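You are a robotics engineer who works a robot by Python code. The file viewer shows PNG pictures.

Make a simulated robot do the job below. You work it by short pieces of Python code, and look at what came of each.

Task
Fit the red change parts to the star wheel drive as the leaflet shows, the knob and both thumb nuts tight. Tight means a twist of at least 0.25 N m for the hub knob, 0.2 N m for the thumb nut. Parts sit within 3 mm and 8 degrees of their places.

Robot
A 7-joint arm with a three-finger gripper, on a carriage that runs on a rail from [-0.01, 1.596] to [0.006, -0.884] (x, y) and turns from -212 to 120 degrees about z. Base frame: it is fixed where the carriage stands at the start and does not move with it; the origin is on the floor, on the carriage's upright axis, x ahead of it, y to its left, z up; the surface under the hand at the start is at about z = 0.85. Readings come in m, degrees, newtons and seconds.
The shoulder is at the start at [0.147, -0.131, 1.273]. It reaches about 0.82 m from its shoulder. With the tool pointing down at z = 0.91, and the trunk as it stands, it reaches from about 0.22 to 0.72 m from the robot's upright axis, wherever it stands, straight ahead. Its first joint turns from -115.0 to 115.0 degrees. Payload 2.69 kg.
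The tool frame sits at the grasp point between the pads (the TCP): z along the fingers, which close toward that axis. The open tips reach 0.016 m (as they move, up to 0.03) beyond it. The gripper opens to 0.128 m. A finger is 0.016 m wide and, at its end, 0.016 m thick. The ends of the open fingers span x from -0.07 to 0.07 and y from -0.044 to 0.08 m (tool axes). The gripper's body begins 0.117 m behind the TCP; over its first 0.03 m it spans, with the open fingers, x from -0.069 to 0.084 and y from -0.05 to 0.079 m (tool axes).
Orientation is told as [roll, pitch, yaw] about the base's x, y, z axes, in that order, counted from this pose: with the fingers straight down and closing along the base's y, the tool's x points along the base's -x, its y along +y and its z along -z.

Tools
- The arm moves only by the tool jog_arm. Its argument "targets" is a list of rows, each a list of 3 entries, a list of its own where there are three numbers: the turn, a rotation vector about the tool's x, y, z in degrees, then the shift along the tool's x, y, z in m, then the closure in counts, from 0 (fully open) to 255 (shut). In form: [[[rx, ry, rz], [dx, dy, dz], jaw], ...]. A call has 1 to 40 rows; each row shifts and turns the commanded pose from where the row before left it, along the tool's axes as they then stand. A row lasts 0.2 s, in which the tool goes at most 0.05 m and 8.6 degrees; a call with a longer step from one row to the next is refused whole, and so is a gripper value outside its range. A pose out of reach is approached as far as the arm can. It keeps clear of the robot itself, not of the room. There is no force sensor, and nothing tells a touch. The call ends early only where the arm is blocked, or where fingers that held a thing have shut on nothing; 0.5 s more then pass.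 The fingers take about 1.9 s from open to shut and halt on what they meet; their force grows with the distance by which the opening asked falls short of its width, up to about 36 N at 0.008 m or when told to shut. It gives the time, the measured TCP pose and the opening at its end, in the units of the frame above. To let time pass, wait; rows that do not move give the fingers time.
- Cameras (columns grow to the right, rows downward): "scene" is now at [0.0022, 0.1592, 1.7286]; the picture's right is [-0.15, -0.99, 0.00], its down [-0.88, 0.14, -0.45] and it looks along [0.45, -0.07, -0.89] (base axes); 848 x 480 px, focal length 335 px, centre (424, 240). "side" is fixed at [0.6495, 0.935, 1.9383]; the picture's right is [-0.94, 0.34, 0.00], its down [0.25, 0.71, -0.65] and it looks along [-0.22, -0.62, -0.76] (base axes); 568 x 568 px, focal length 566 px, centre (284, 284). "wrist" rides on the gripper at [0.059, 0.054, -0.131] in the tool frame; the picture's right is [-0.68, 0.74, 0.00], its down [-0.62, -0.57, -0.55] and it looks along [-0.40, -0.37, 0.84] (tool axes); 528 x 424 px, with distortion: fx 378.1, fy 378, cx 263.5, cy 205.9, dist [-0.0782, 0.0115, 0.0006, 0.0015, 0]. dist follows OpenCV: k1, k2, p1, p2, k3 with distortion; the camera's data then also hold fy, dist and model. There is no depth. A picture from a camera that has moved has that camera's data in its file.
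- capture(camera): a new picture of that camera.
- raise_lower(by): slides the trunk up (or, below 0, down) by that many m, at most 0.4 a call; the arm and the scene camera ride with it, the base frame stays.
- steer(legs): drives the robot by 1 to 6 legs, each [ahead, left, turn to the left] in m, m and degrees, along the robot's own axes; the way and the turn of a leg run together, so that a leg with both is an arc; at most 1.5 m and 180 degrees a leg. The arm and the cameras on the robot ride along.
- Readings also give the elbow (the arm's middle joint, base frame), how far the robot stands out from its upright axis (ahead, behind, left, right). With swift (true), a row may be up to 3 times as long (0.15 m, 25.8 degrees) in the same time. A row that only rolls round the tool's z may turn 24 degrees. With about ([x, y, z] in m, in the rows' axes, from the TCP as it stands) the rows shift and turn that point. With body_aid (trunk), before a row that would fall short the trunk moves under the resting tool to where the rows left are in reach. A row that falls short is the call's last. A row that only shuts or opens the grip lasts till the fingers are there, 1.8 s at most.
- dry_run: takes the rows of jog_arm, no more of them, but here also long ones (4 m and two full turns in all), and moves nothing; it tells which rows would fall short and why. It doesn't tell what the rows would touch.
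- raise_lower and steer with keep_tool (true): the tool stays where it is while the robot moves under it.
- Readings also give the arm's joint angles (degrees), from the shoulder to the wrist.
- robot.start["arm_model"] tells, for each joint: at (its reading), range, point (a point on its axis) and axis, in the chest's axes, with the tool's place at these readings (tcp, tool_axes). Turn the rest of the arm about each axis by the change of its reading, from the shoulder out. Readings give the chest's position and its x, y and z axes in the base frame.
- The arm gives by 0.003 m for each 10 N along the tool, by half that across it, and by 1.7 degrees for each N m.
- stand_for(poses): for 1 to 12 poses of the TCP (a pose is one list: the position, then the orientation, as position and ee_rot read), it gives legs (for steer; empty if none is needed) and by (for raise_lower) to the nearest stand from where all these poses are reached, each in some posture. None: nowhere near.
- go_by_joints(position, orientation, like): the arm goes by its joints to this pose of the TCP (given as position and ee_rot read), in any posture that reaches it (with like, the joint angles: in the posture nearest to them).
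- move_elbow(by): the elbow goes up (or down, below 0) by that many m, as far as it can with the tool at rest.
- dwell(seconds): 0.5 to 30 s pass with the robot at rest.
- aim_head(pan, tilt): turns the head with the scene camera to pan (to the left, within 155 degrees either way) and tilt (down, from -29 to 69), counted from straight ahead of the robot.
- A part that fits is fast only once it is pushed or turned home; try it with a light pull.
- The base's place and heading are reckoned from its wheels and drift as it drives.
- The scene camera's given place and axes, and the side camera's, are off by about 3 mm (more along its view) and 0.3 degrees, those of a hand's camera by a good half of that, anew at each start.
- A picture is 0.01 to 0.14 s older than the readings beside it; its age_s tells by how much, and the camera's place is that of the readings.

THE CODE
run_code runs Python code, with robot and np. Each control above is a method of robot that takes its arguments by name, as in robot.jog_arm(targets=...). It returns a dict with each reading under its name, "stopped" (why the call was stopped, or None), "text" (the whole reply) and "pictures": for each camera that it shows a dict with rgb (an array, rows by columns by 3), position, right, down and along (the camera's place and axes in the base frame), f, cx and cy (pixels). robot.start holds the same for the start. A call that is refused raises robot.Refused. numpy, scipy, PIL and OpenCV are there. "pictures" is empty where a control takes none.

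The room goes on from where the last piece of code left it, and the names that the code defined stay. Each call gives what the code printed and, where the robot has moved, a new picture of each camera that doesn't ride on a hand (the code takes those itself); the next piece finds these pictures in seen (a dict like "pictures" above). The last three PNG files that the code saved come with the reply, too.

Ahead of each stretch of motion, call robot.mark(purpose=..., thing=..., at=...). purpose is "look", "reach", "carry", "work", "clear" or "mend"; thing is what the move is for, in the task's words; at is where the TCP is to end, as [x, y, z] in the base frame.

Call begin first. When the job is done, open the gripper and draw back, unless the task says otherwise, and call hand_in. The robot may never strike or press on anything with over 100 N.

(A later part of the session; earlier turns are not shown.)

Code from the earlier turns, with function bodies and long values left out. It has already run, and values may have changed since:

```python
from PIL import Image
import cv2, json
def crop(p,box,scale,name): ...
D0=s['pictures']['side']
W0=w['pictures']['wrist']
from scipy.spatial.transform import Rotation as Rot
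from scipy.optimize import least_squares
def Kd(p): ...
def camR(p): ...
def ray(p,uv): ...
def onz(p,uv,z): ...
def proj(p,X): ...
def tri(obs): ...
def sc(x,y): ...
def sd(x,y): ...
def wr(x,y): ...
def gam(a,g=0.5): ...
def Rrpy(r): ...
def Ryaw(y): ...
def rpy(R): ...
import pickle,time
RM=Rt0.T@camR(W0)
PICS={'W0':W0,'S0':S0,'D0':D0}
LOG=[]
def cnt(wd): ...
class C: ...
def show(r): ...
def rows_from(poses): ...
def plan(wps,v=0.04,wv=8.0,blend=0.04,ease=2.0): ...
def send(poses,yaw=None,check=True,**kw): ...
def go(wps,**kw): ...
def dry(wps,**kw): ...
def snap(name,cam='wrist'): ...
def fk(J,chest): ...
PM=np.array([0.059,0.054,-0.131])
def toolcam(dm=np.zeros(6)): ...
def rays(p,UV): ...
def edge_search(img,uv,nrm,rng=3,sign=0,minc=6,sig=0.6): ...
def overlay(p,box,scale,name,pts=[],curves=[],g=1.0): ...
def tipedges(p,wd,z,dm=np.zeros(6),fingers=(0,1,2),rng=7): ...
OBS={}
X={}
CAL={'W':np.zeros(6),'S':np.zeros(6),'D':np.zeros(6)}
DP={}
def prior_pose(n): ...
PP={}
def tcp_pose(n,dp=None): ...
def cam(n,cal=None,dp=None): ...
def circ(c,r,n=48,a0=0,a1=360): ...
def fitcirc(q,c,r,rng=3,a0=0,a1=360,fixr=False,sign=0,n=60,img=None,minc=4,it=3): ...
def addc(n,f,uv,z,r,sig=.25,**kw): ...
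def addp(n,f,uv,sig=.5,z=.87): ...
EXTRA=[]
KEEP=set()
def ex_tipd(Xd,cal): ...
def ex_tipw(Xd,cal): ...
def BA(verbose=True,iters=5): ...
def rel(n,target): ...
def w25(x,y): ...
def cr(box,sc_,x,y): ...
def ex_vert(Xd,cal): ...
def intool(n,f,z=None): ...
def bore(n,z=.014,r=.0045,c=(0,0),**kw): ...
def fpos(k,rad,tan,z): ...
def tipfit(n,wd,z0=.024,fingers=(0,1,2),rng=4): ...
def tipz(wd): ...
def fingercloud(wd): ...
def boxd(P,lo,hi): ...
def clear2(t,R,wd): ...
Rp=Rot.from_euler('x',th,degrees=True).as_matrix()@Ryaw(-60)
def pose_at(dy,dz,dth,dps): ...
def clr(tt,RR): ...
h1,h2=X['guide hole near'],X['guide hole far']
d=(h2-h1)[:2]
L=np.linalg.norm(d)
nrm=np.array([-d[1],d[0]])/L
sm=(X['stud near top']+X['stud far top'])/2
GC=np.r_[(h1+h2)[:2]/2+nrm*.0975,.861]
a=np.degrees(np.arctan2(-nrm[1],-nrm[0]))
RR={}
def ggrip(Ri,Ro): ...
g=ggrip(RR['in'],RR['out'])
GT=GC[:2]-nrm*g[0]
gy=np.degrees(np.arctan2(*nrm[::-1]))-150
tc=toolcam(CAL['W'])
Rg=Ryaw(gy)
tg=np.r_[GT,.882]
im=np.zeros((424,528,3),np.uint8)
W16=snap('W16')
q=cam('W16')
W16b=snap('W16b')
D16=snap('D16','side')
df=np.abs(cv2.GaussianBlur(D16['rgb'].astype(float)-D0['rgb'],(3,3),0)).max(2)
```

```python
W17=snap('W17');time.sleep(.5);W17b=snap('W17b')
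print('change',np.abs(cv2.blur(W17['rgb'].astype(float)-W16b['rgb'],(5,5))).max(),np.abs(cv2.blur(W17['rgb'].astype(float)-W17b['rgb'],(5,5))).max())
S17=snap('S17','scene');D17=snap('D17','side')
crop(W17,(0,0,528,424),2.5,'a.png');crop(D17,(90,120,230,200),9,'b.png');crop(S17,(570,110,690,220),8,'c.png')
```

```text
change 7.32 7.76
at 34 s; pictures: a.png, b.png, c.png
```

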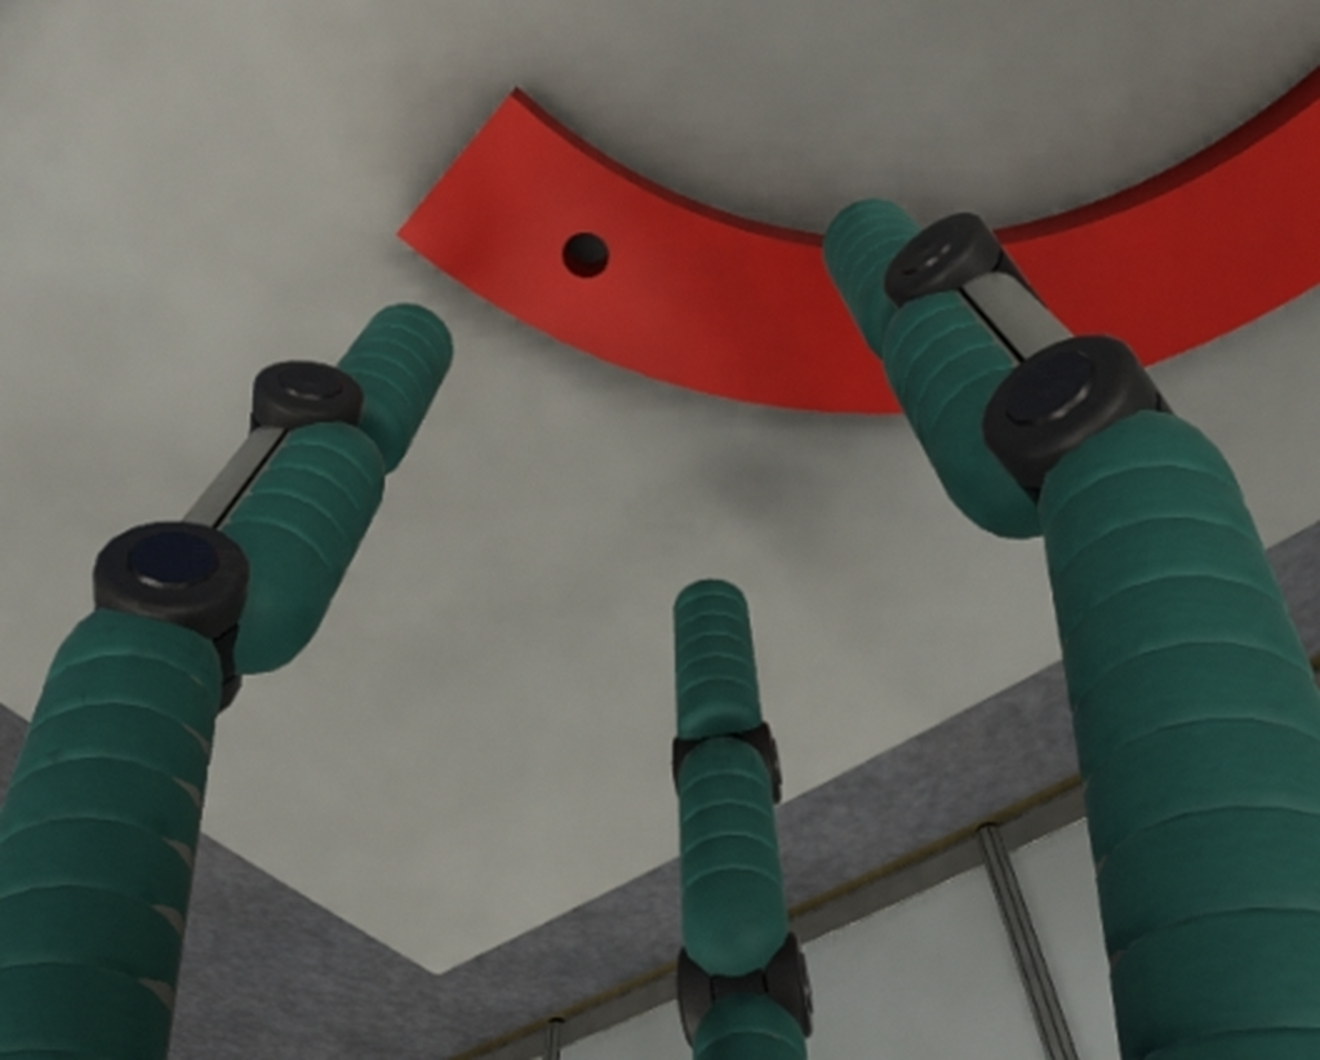

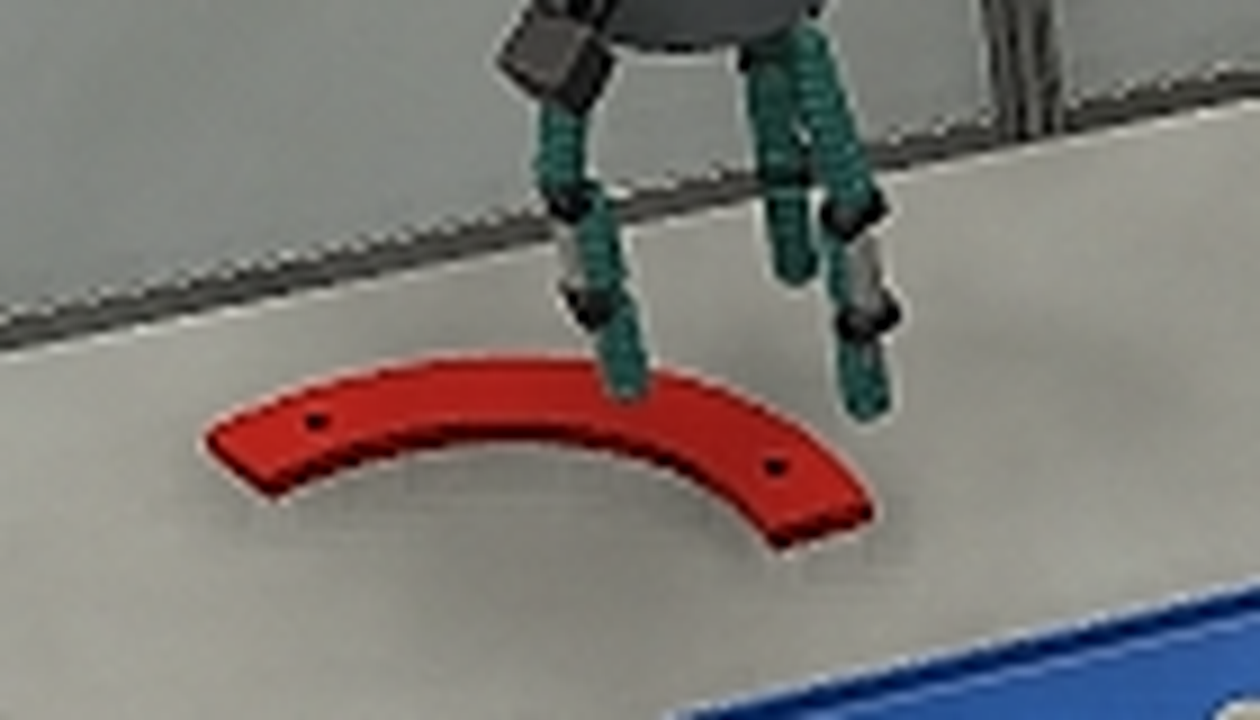

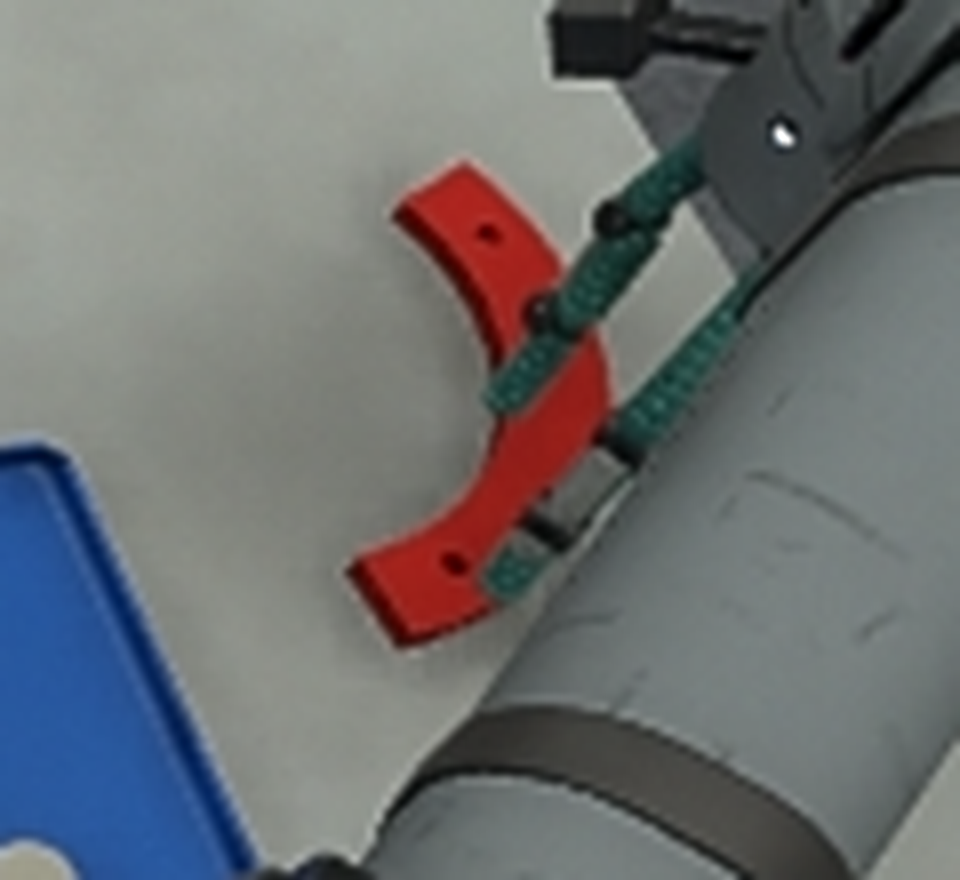

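```python
q=cam('W17')
ha,ra,e1,m1=fitcirc(q,onz(q,w25(585,255),.861),.0045,sign=0)
hb1=onz(cam('D17'),cr((90,120),9,317,421),.861);hb2=onz(cam('S17'),cr((570,110),8,488,233),.861);print(ha,hb1,hb2)
hb=(hb1+hb2)/2;d=(hb-ha)[:2];nrm=np.array([-d[1],d[0]])/np.linalg.norm(d);GC=np.r_[(ha+hb)[:2]/2+nrm*.0975,.861]
red=W17['rgb'][...,0].astype(float)-W17['rgb'][...,1]
P=np.array([onz(q,w25(*u),.861) for u in((399,235),(600,359),(700,394),(800,411),(890,413),(1160,358),(1310,290))])
f=lambda x:np.r_[np.linalg.norm(P[:,:2]-x[:2],axis=1)-x[2],(np.linalg.norm(ha[:2]-x[:2])-.127)*3]
z=least_squares(f,np.r_[GC[:2],.145]);print(GC,z.x,z.fun*1e3)
GC[:2]=z.x[:2];aa=np.degrees(np.arctan2(*(GC-ha)[1::-1]))+np.degrees(np.arcsin(.0812/.127));print(aa,np.degrees(np.arctan2(*nrm[::-1])))
nrm=np.array([np.cos(np.radians(aa)),np.sin(np.radians(aa))]);g=ggrip(.109,.145);GT=GC[:2]-nrm*g[0];gy=aa-150;print(GT,gy,2*(g[1]-.008))
dry([([GT[0],GT[1],.905],gy,cnt(.078)),([GT[0],GT[1],.881],gy,cnt(.075))])
```

```text
[ 0.4828 -0.4886  0.861 ] [ 0.6317 -0.5682  0.861 ] [ 0.6285 -0.5662  0.861 ]
[ 0.6024 -0.4419  0.861 ] [ 0.6007 -0.4413  0.146 ] [-0.5095  0.1265  0.5919  0.3998 -0.1174 -0.7262  0.2349 -0.0462]
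61.61470137295349 61.92307846435133
[ 0.5462 -0.5421] -88.38529862704651 0.06085264312204047
5 would fall short: row 2, 3, 4 (row 2: the arm is stretched; short by 0.009 m and 0.0 degrees; no clear posture reaches the last pose from here; it does with the tool turned by [-10.0, -11.0, 0.0] degrees about the base axes; with body_aid the robot looks for a place from which the rows are in reach)
at 34 s; pictures: scene, side
```

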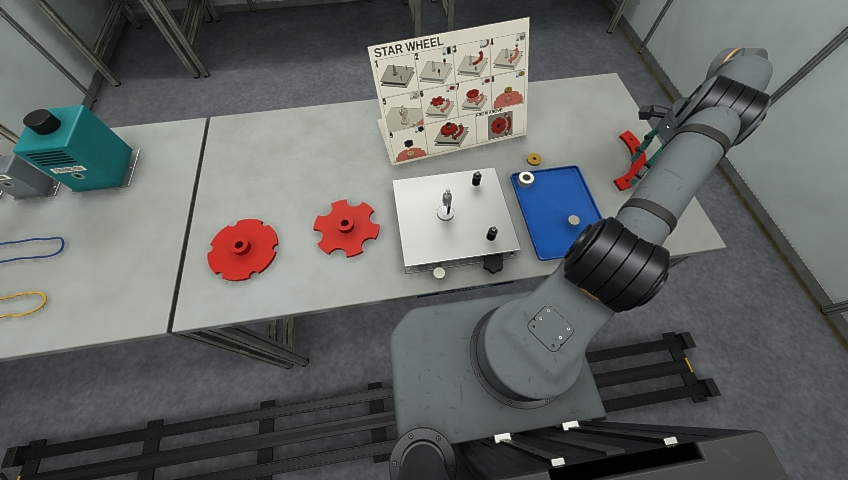

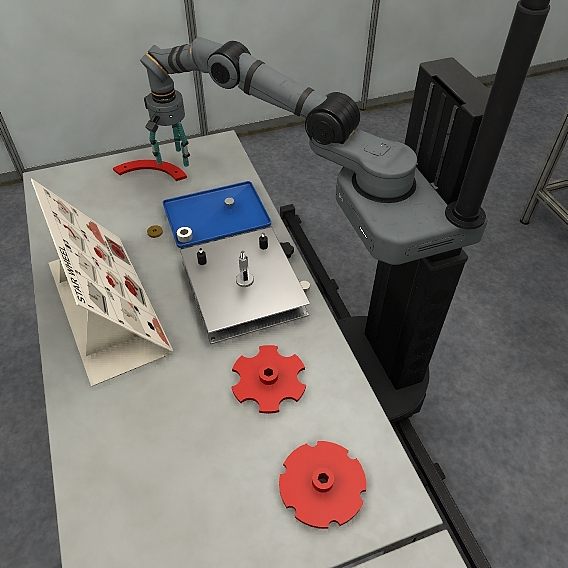

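```python
print(robot.stand_for(poses=[[GT[0],GT[1],.881,0,0,gy],[.43,-.075,.97,0,0,-60]])['text'])
robot.mark(purpose='reach',thing='red guide',at=[GT[0],GT[1],0.882])
r=robot.steer(legs=[[0,-0.10,0]],keep_tool=True);show(r);print(r['text'])
EP={n:0 for n in PICS};C.ep=1
def snap(name,cam='wrist'):
    r=robot.capture(camera=cam);p=r['pictures'][cam];p['rd']=LOG[-1][0]
    p['cmd']=(C.p.copy(),C.R.copy(),C.jaw);PICS[name]=p;EP[name]=C.ep;PP.pop(name,None);DP.pop(name,None);return p
W18=snap('W18');S18=snap('S18','scene');crop(W18,(0,0,528,424),2.5,'a.png')
q=cam('W18');print(fitcirc(q,ha,.0045,sign=0,rng=5)[:2],ha,tcp_pose('W18')[0])
```

```text
legs: [[0.0015, -0.2323, 0.0]]
by: 0.0
t 36.6 stop None pos [0.4825, -0.5151, 0.9161] rot [0.1, -0.1, -86.1] w 0.0781 J [63.6, -25.7, 53.2, 79.1, -14.8, 55.7, 33.4] chest 1.1813
   cmd [ 0.483  -0.5139  0.915 ] [  0.     0.   -86.18] 100
clock: 36.6
position: [0.4825, -0.5151, 0.9161]
ee_rot: [0.1, -0.1, -86.1]
gripper_width: 0.0781
joint angles: [63.6, -25.7, 53.2, 79.1, -14.8, 55.7, 33.4]
elbow: [0.3294, -0.3941, 1.3255]
trunk travel left (down, up): [-0.8, 0.19]
robot x, y, heading: [-0.0003, -0.0978, -0.1]
stands out: [0.556, 0.218, 1.905, 0.996]
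chest position: [-0.0001, -0.0991, 1.1813]
chest axes: [[1.0, 0.0, 0.0008], [0.0, 1.0, 0.0002], [-0.0008, -0.0002, 1.0]]
head pan, tilt: [-8.7, 63.2]
(array([ 0.4874, -0.4909,  0.861 ]), np.float64(0.004676110913251909)) [ 0.4828 -0.4886  0.861 ] [ 0.4818 -0.5148  0.9168]
at 37 s; pictures: scene, side, a.png
```

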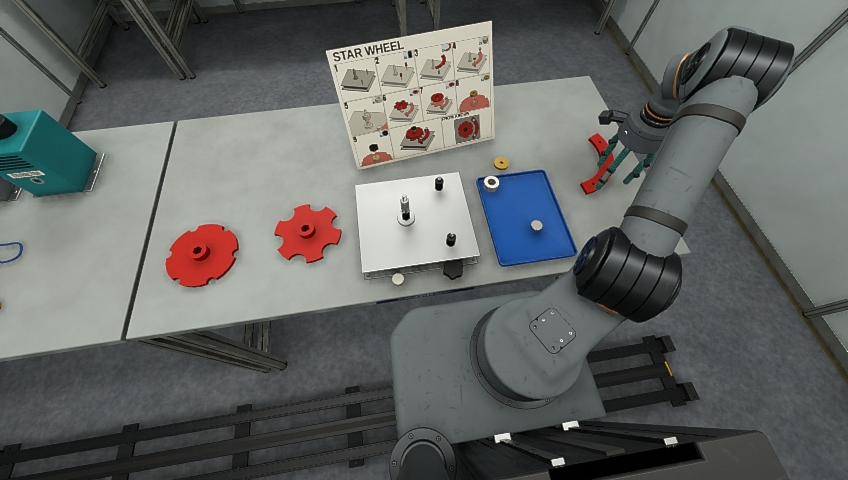

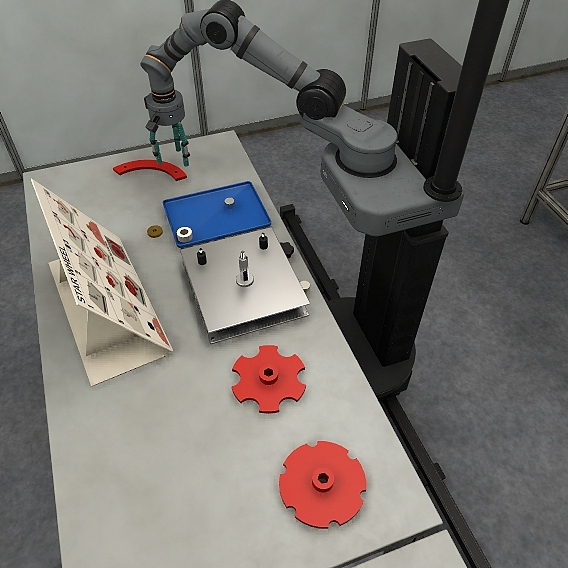

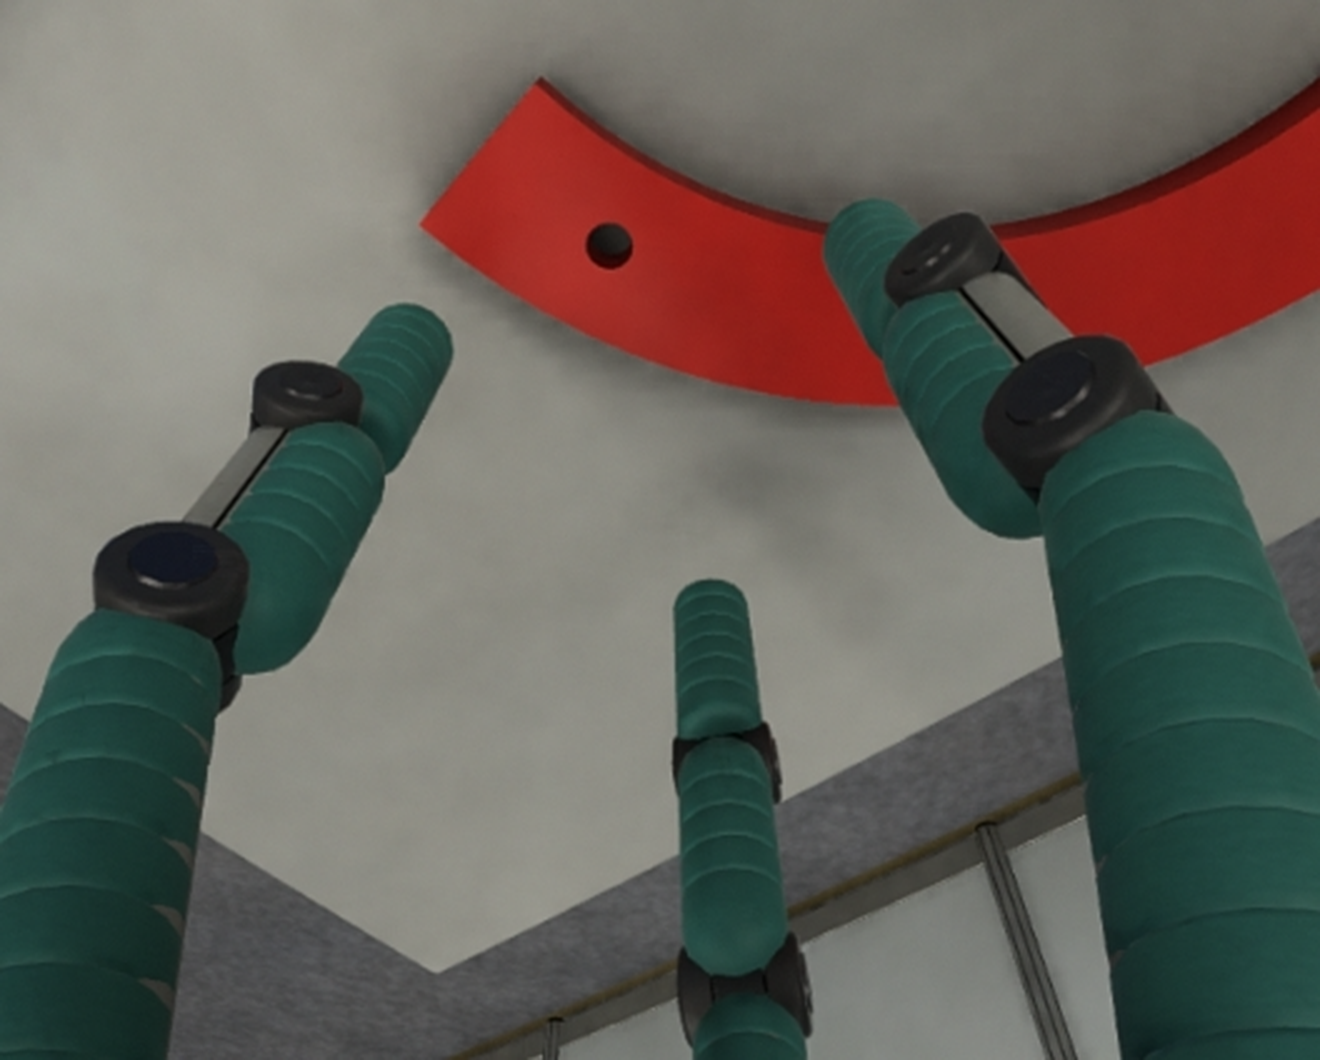

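```python
ha2=fitcirc(q,ha,.0045,sign=0,rng=8)[0];ha2=fitcirc(q,onz(q,w25(609,245),.861),.0045,sign=0)[0];sh=ha2-ha;GT=GT+sh[:2];print(sh,GT)
r=go([([GT[0],GT[1],.91],gy,cnt(.078)),([GT[0],GT[1],.898],gy,cnt(.078))],blend=.02,v=.03,ease=1.5)
W19=snap('W19');q=cam('W19');crop(W19,(0,0,528,424),2,'a.png')
for z in(.86,.861,.862):
    h1,ra,e1,m1=fitcirc(q,np.r_[ha2[:2],z],.0045,sign=0,rng=4);h2,rb,e2,m2=fitcirc(q,np.r_[(hb+sh)[:2],z],.0045,sign=0,rng=5)
    print(z,h1,h2,ra,rb,np.linalg.norm(h1-h2),m1,m2)
print(tcp_pose('W19')[0])
```

```text
[ 0.0046 -0.0023  0.    ] [ 0.5508 -0.5444]
t 38.0 stop None pos [0.5513, -0.5443, 0.8997] rot [-0.1, 0.2, -88.2] w 0.0781 J [51.3, -11.9, 70.7, 44.0, -21.8, 77.3, 26.9] chest 1.1821
   cmd [ 0.5508 -0.5444  0.898 ] [  0.     0.   -88.39] 100
0.86 [ 0.4856 -0.4911  0.86  ] [ 0.6302 -0.5691  0.86  ] 0.004678874089553504 0.0047330719940299705 0.16427080988708617 0.012024425997117363 0.08032222649749682
0.861 [ 0.4863 -0.491   0.861 ] [ 0.6338 -0.5692  0.861 ] 0.0046483400351313925 0.0032678836692295278 0.1669984656595878 0.01635405700657562 0.21279373307000726
0.862 [ 0.487 -0.491  0.862] [ 0.6338 -0.5685  0.862 ] 0.004621537153447231 0.003137139145732877 0.16600412055331776 0.011821602600635936 0.21196524729627955
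[ 0.5507 -0.5447  0.9006]
at 38 s; pictures: scene, side, a.png
```

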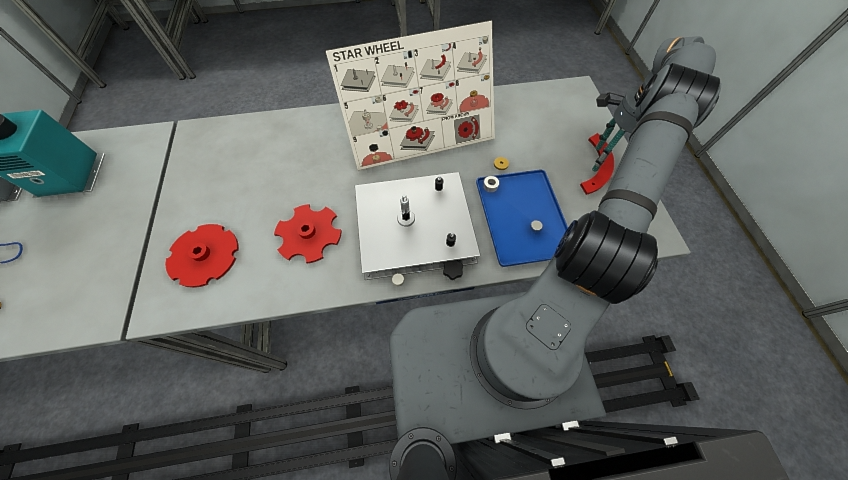

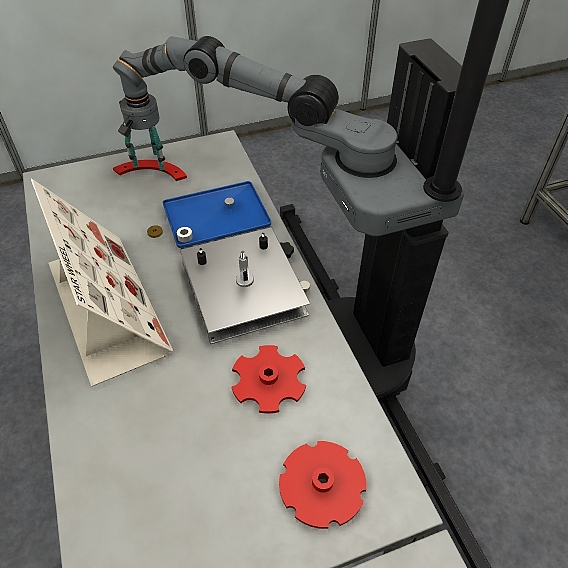

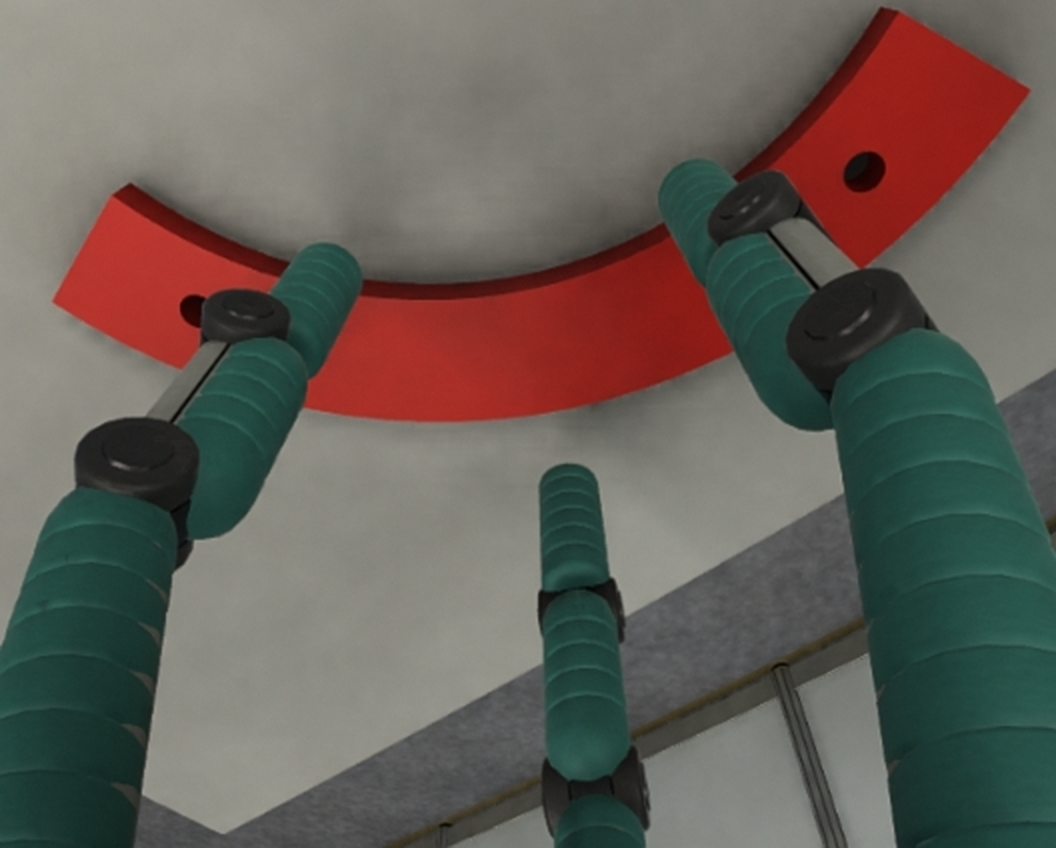

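```python
tg=np.array([0.5504,-0.5443,0.8803])
ps,y=plan([(tg,gy,cnt(0.071))],v=0.01,ease=1.5)
ps.append((tg,Ryaw(gy),cnt(0.052)))
r=send(ps,y)
W20=snap('W20');crop(W20,(0,0,528,424),2,'a.png')
def holes_tool(n,ua,ub,zs=(.019,.02,.021,.022)):
    tc=toolcam(CAL['W']);tc['rgb']=PICS[n]['rgb'];out=[]
    for z in zs:
        h1,ra,e1,m1=fitcirc(tc,onz(tc,ua,z),.0046,sign=0,rng=3);h2,rb,e2,m2=fitcirc(tc,onz(tc,ub,z),.0046,sign=0,rng=3);out.append((h1,h2))
        print(z,h1,h2,round(ra,5),round(rb,5),np.linalg.norm(h1-h2).round(5),round(m1,2),round(m2,2))
    return out
q=cam('W20');ua,ub=proj(q,[[.487,-.491,.862],[.6297,-.568,.862]]);print(ua,ub);o=holes_tool('W20',ua,ub)
```

```text
t 40.2 stop None pos [0.5516, -0.5443, 0.8812] rot [-0.1, 0.1, -88.2] w 0.0596 J [51.1, -11.6, 72.9, 43.6, -21.1, 75.0, 27.7] chest 1.1821
   cmd [ 0.5504 -0.5443  0.8803] [  0.     0.   -88.39] 151
[ 83.1521 175.5752] [448.0047 101.0573]
0.019 [ 0.0565 -0.0604  0.019 ] [-0.0243  0.0785  0.019 ] 0.0046 0.00465 0.16068 0.08 0.08
0.02 [ 0.0564 -0.0611  0.02  ] [-0.0249  0.0787  0.02  ] 0.00463 0.00468 0.16175 0.08 0.08
0.021 [ 0.0564 -0.0619  0.021 ] [-0.0254  0.0788  0.021 ] 0.00467 0.00471 0.16282 0.07 0.07
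0.022 [ 0.0564 -0.0627  0.022 ] [-0.026  0.079  0.022] 0.0047 0.00474 0.1639 0.08 0.08
at 40 s; pictures: scene, side, a.png
```

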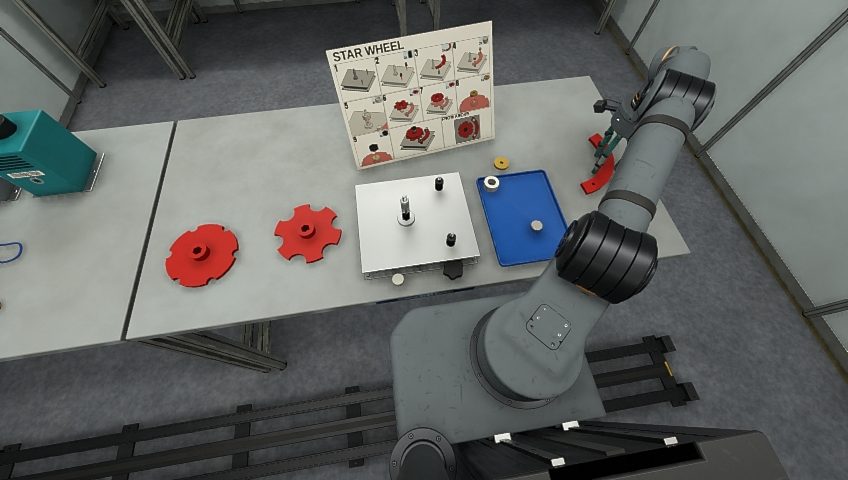

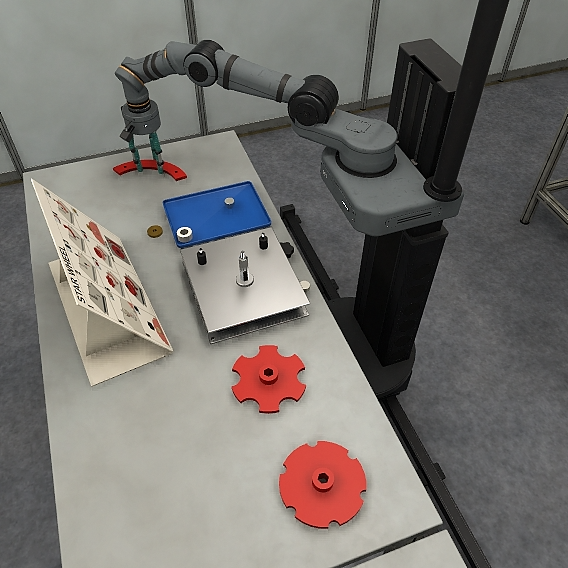

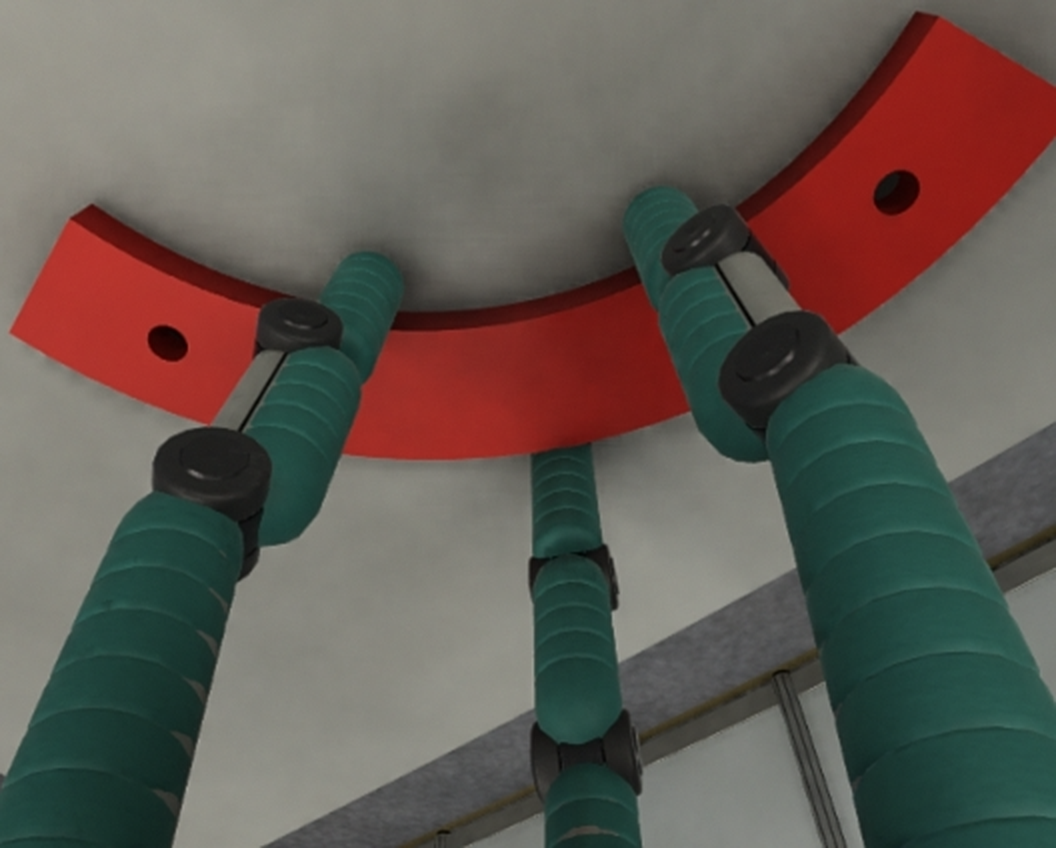

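```python
robot.mark(purpose='carry',thing='red guide',at=[0.4305,-0.075,0.9615])
r=go([(C.p+[-.004,.008,0.085],gy+2,C.jaw),([0.44,-0.2,1.005],-62,C.jaw),([0.4305,-0.099,0.995],-59.7,C.jaw)],blend=0.06)
W21=snap('W21');crop(W21,(0,0,528,424),2.5,'a.png');o=holes_tool('W21',ua,ub,(.0207,))
```

```text
t 43.9 stop None pos [0.4311, -0.0996, 0.9954] rot [-0.1, 0.2, -59.8] w 0.0595 J [45.4, -68.3, 17.4, 127.4, -10.2, 40.9, 71.9] chest 1.1823
   cmd [ 0.4305 -0.099   0.995 ] [  0.    0.  -59.7] 151
0.0207 [ 0.0565 -0.0617  0.0207] [-0.0251  0.0788  0.0207] 0.00467 0.00474 0.16241 0.1 0.1
at 44 s; pictures: scene, side, a.png
```

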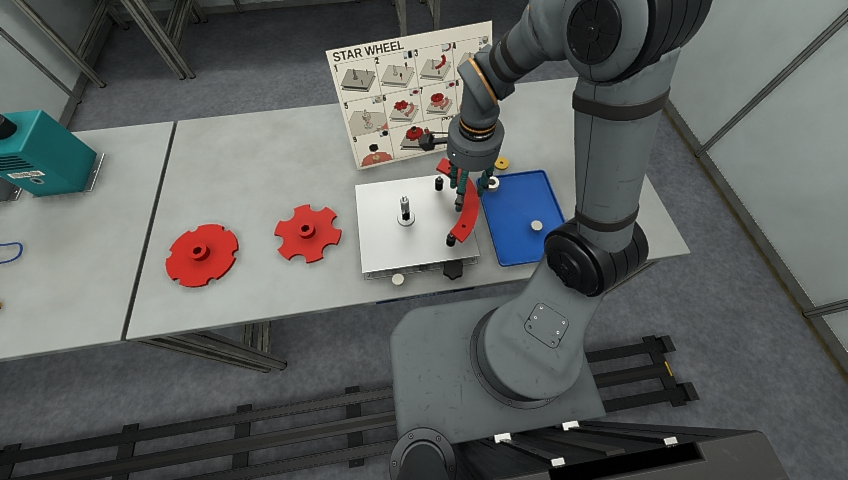

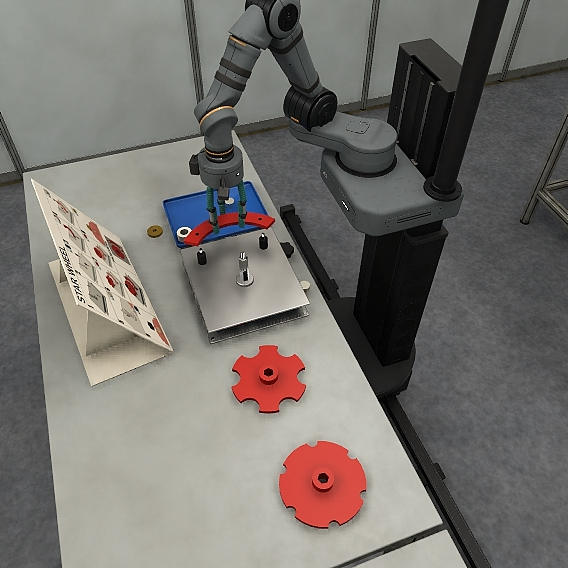

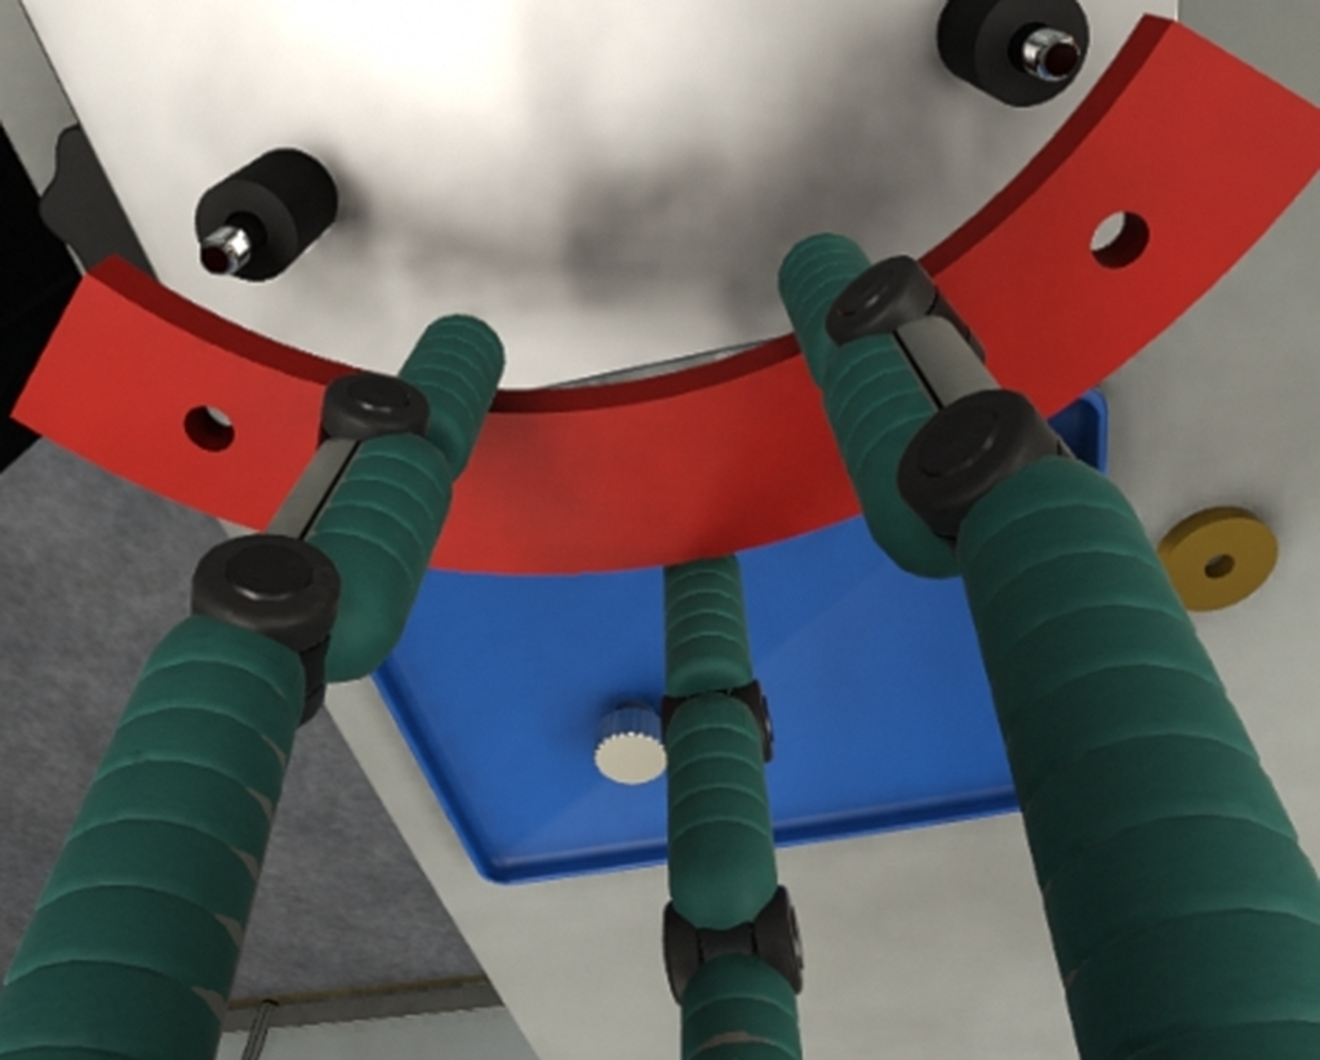

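```python
CAL['E1']=np.zeros(6);CAL['E2']=np.zeros(6);CAL['E3']=np.zeros(6)
def epo(n,cals=None): 
    e=EP.get(n,0);return (cals or CAL)['E%d'%e] if e and n[0]!='D' else np.zeros(6)
def tcp_pose(n,dp=None,ep=None):
    if n not in PP:PP[n]=prior_pose(n)
    p,R=PP[n];d=DP.get(n,np.zeros(6)) if dp is None else dp;e=epo(n) if ep is None else ep;E=Rot.from_rotvec(e[3:]).as_matrix()
    return E@(p+d[:3])+e[:3],E@Rot.from_rotvec(d[3:]).as_matrix()@R
def cam(n,cal=None,dp=None,ep=None):
    p=PICS[n];q={k:p[k] for k in('f','fy','cx','cy','dist','rgb') if k in p};c=CAL[n[0]] if cal is None else cal
    if n[0]=='W':
        t,R=tcp_pose(n,dp,ep);pos=t+R@(PM+c[:3]);Rc=R@Rot.from_rotvec(c[3:]).as_matrix()@RM
    else:
        d=(DP.get(n,np.zeros(6)) if dp is None else dp)*(n[0]=='S');e=epo(n) if ep is None else ep;E=Rot.from_rotvec(e[3:]).as_matrix()
        pos=E@(np.array(p['position'])+c[:3]+d[:3])+e[:3];Rc=E@Rot.from_rotvec(c[3:]+d[3:]).as_matrix()@camR(p);q['cx']-=.5;q['cy']-=.5
    q.update(position=pos,right=Rc[:,0],down=Rc[:,1],along=Rc[:,2]);return q
def BA(verbose=True,iters=5):
    KS=['W','S','D','E1','E2','E3'];nk=6*len(KS)
    fs=sorted({f for _,f in OBS});fs=[f for f in fs if sum(g==f for _,g in OBS)>1 or f in KEEP];ns=sorted({n for n,f in OBS if f in fs});nd=[n for n in ns if n[0]!='D']
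    x=np.concatenate([CAL[k] for k in KS]+[DP.get(n,np.zeros(6)) for n in nd]+[X[f] for f in fs]);o=nk+6*len(nd)
    d=np.radians(1);sg=np.r_[[.0012]*3,[.15*d]*3,[.003,.003,.006],[.3*d]*3,[.003,.005,.005],[.3*d]*3,[.002,.005,1e-4,1e-5,1e-5,.2*d]*3,np.concatenate([np.r_[[.0005]*3,[.05*d]*3] if n[0]=='W' else np.r_[[.0006]*3,[.08*d]*3] for n in nd])]
    by={n:[f for f in fs if (n,f) in OBS] for n in ns};fi={f:i for i,f in enumerate(fs)}
    NU={}
    for n in ns:
        K,dd=Kd(cam(n));NU[n]=(cv2.undistortPointsIter(np.array([OBS[n,f][0] for f in by[n]]).reshape(-1,1,2),K,dd,None,None,(3,30,1e-9))[:,0],np.array([OBS[n,f][1] for f in by[n]])/K[0,0],[fi[f] for f in by[n]])
    def un(x): return {k:x[6*i:6*i+6].copy() for i,k in enumerate(KS)},{n:x[nk+6*i:nk+6+6*i].copy() for i,n in enumerate(nd)},x[o:].reshape(-1,3).copy()
    cache={}
    def res(x):
        cal,dp,P=un(x);out=[x[:o]/sg]
        for n in ns:
            e=epo(n,cal);key=(n,cal[n[0]].tobytes(),dp[n].tobytes() if n in dp else 0,e.tobytes())
            if key not in cache:
                q=cam(n,cal[n[0]],dp.get(n,np.zeros(6)),e);cache[key]=(q['position'],np.array([q['right'],q['down'],q['along']]).T)
            t,R=cache[key];u,sgm,ii=NU[n];Y=(P[ii]-t)@R;out.append(((Y[:,:2]/Y[:,2:]-u)/sgm[:,None]).ravel())
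        Xd={f:P[i] for f,i in fi.items()}
        for e in EXTRA: out.append(np.atleast_1d(e(Xd,cal)))
        return np.concatenate(out)
    for it in range(iters):
        r=res(x)
        if it in(0,2): J=np.array([(res(x+1e-6*e)-r)/1e-6 for e in np.eye(len(x))]).T
        w_=1/(1+(r/3)**2)**.5 if it else np.ones(len(r));w_[:o]=1
        Hs=J.T@(J*w_[:,None])+np.eye(len(x))*1e-2;x=x-np.linalg.solve(Hs,J.T@(w_*r))
    r=res(x);cal,dp,P=un(x);CAL.update(cal);DP.update(dp);sd_=np.sqrt(np.diag(np.linalg.inv(Hs)))
    for f in fs:X[f]=P[fi[f]]
    print('chi2',round(r@r,1),'n',len(r)-len(x))
    for i,k in enumerate(KS):
        if k=='W' or k=='E%d'%C.ep:print(k,(CAL[k][:3]*1e3).round(2),np.degrees(CAL[k][3:]).round(3),'sd',(sd_[6*i:6*i+3]*1e3).round(2))
    for f in fs:
        rr={n:np.linalg.norm(proj(cam(n),X[f])[0]-OBS[n,f][0])/OBS[n,f][1] for n in ns if (n,f) in OBS}
        if verbose is True or f in verbose or max(rr.values())>3.5: print('%-16s'%f,X[f],(sd_[o+3*fi[f]:o+3*fi[f]+3]*1e3).round(2),len(rr),{n:float(round(v,1)) for n,v in rr.items() if v>3})
es=[]
es.append(addc('W21','washer',w25(1219,566),.859,.0054,sign=0,rng=1.5,sig=.4))
es.append(addc('W21','nut tray',w25(632,758),.878,.0135,sign=-1,a0=30,a1=300,sig=.4,fixr=True))
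es.append(addc('W21','stud near top',w25(215,260),.947,.003,sign=1,rng=1.2,sig=.3))
es.append(addc('W21','stud far top',w25(1062,59),.947,.003,sign=1,rng=1.2,a0=60,a1=280,sig=.3,fixr=True))
EXTRA.append(lambda Xd,cal:(Xd['stud near top'][2]-Xd['stud far top'][2])/1e-4)
BA(['stud near top','stud far top','nut tray','washer'])
overlay(W21,(65,50,145,120),8,'a.png',pts=es,g=.7);overlay(W21,(365,0,445,70),8,'b.png',pts=es,g=.7)
t,R=tcp_pose('W21');H=[t+R@h for h in o[0]];St=[X['stud near top'],X['stud far top']]
ang=lambda a,b:np.degrees(np.arctan2(*(b-a)[1::-1]))
print(t,rpy(R),H,ang(*H),ang(*St),[onz(cam('W21'),OBS['W21',f][0],X[f][2]) for f in('stud near top','stud far top')])
```

```text
W21 washer [ 0.6015 -0.2573  0.859 ] r 0.0052 res 0.09 n 60
W21 nut tray [ 0.3773 -0.2871  0.878 ] r 0.0135 res 0.36 n 60
W21 stud near top [ 0.3492 -0.0588  0.947 ] r 0.0030 res 0.10 n 58
W21 stud far top [ 0.5122 -0.0574  0.947 ] r 0.0030 res 0.13 n 60
chi2 64.1 n 120
W [0.81 0.01 0.46] [ 0.105 -0.182 -0.026] sd [0.25 0.25 0.37]
E1 [-0.35  0.23  0.01] [-0.    -0.    -0.056] sd [0.58 0.87 0.1 ]
nut tray         [ 0.3766 -0.288   0.8781] [0.32 0.33 0.58] 9 {}
stud far top     [ 0.5115 -0.0576  0.9476] [0.38 0.29 0.59] 4 {}
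stud near top    [ 0.3491 -0.0588  0.9477] [0.26 0.27 0.59] 6 {}
washer           [ 0.6008 -0.2576  0.8596] [0.55 0.49 0.68] 9 {}
[ 0.4305 -0.1     0.9961] [ -0.0662   0.2132 -59.8919] [array([ 0.3488, -0.082 ,  0.9757]), array([ 0.5112, -0.0821,  0.9753])] -0.04354111984684653 0.40439414476322877 [array([ 0.3491, -0.0588,  0.9477]), array([ 0.5115, -0.0576,  0.9476])]
at 44 s; pictures: a.png, b.png
```

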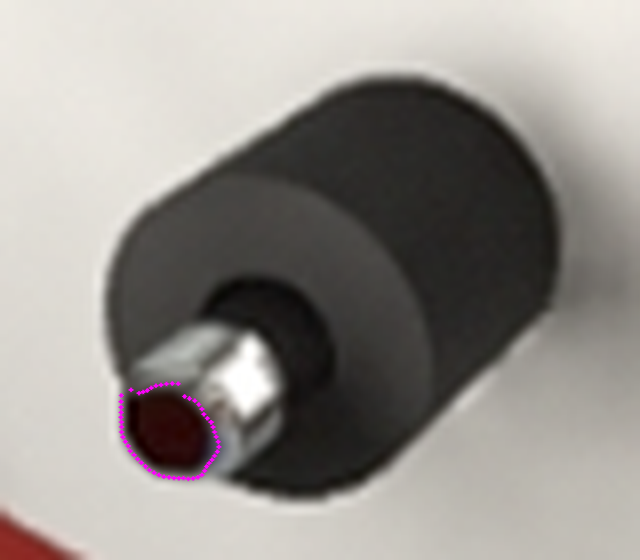

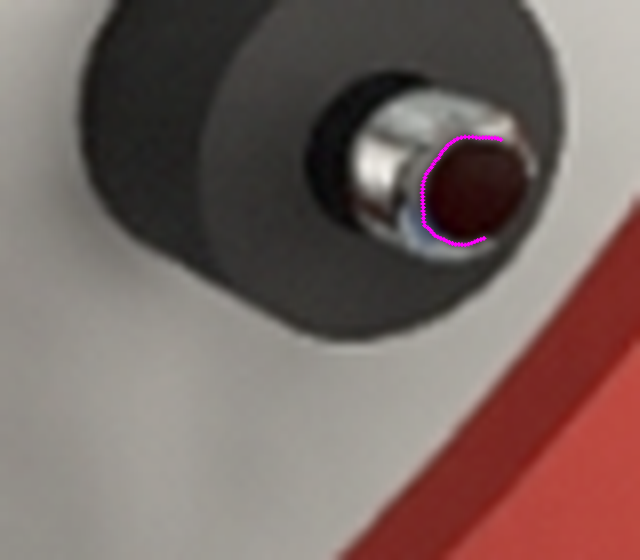

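```python
xy=[0.4308,-0.0754];gy2=-59.3
r=go([(np.r_[xy,.988],gy2,C.jaw),(np.r_[xy,.9735],gy2,C.jaw)],v=.008,blend=.007,ease=2)
W22=snap('W22');t,R=tcp_pose('W22');print(t)
df=np.abs(cv2.blur(W22['rgb'].astype(float)-W21['rgb'],(3,3)))
def redmask(p): a=p['rgb'].astype(float);return (a[...,0]>2.2*a[...,1])&(a[...,0]>40)
ch=(redmask(W22)^redmask(W21)).sum();print('outline change px',ch)
crop(W22,(0,0,528,424),2,'a.png')
if ch<900 and t[2]<0.9765:
    r=go([(np.r_[xy,.9605],gy2,C.jaw)],v=.005,ease=1.5)
    W23=snap('W23');print(tcp_pose('W23')[0],(redmask(W23)^redmask(W21)).sum());crop(W23,(0,0,528,424),2,'b.png')
```

```text
t 45.6 stop None pos [0.4284, -0.0752, 0.9742] rot [-0.1, 0.1, -59.4] w 0.0595 J [43.1, -70.0, 21.3, 128.1, -8.7, 35.5, 76.8] chest 1.1823
   cmd [ 0.4308 -0.0754  0.9735] [  0.    0.  -59.3] 151
[ 0.4285 -0.0759  0.9755]
outline change px 553
t 47.2 stop None pos [0.431, -0.077, 0.9627] rot [-0.1, 0.1, -59.4] w 0.0595 J [43.5, -70.2, 23.8, 128.6, -7.7, 32.0, 77.6] chest 1.1823
   cmd [ 0.4308 -0.0754  0.9605] [  0.    0.  -59.3] 151
[ 0.4304 -0.0772  0.9621] 967
at 47 s; pictures: scene, side, a.png, b.png
```

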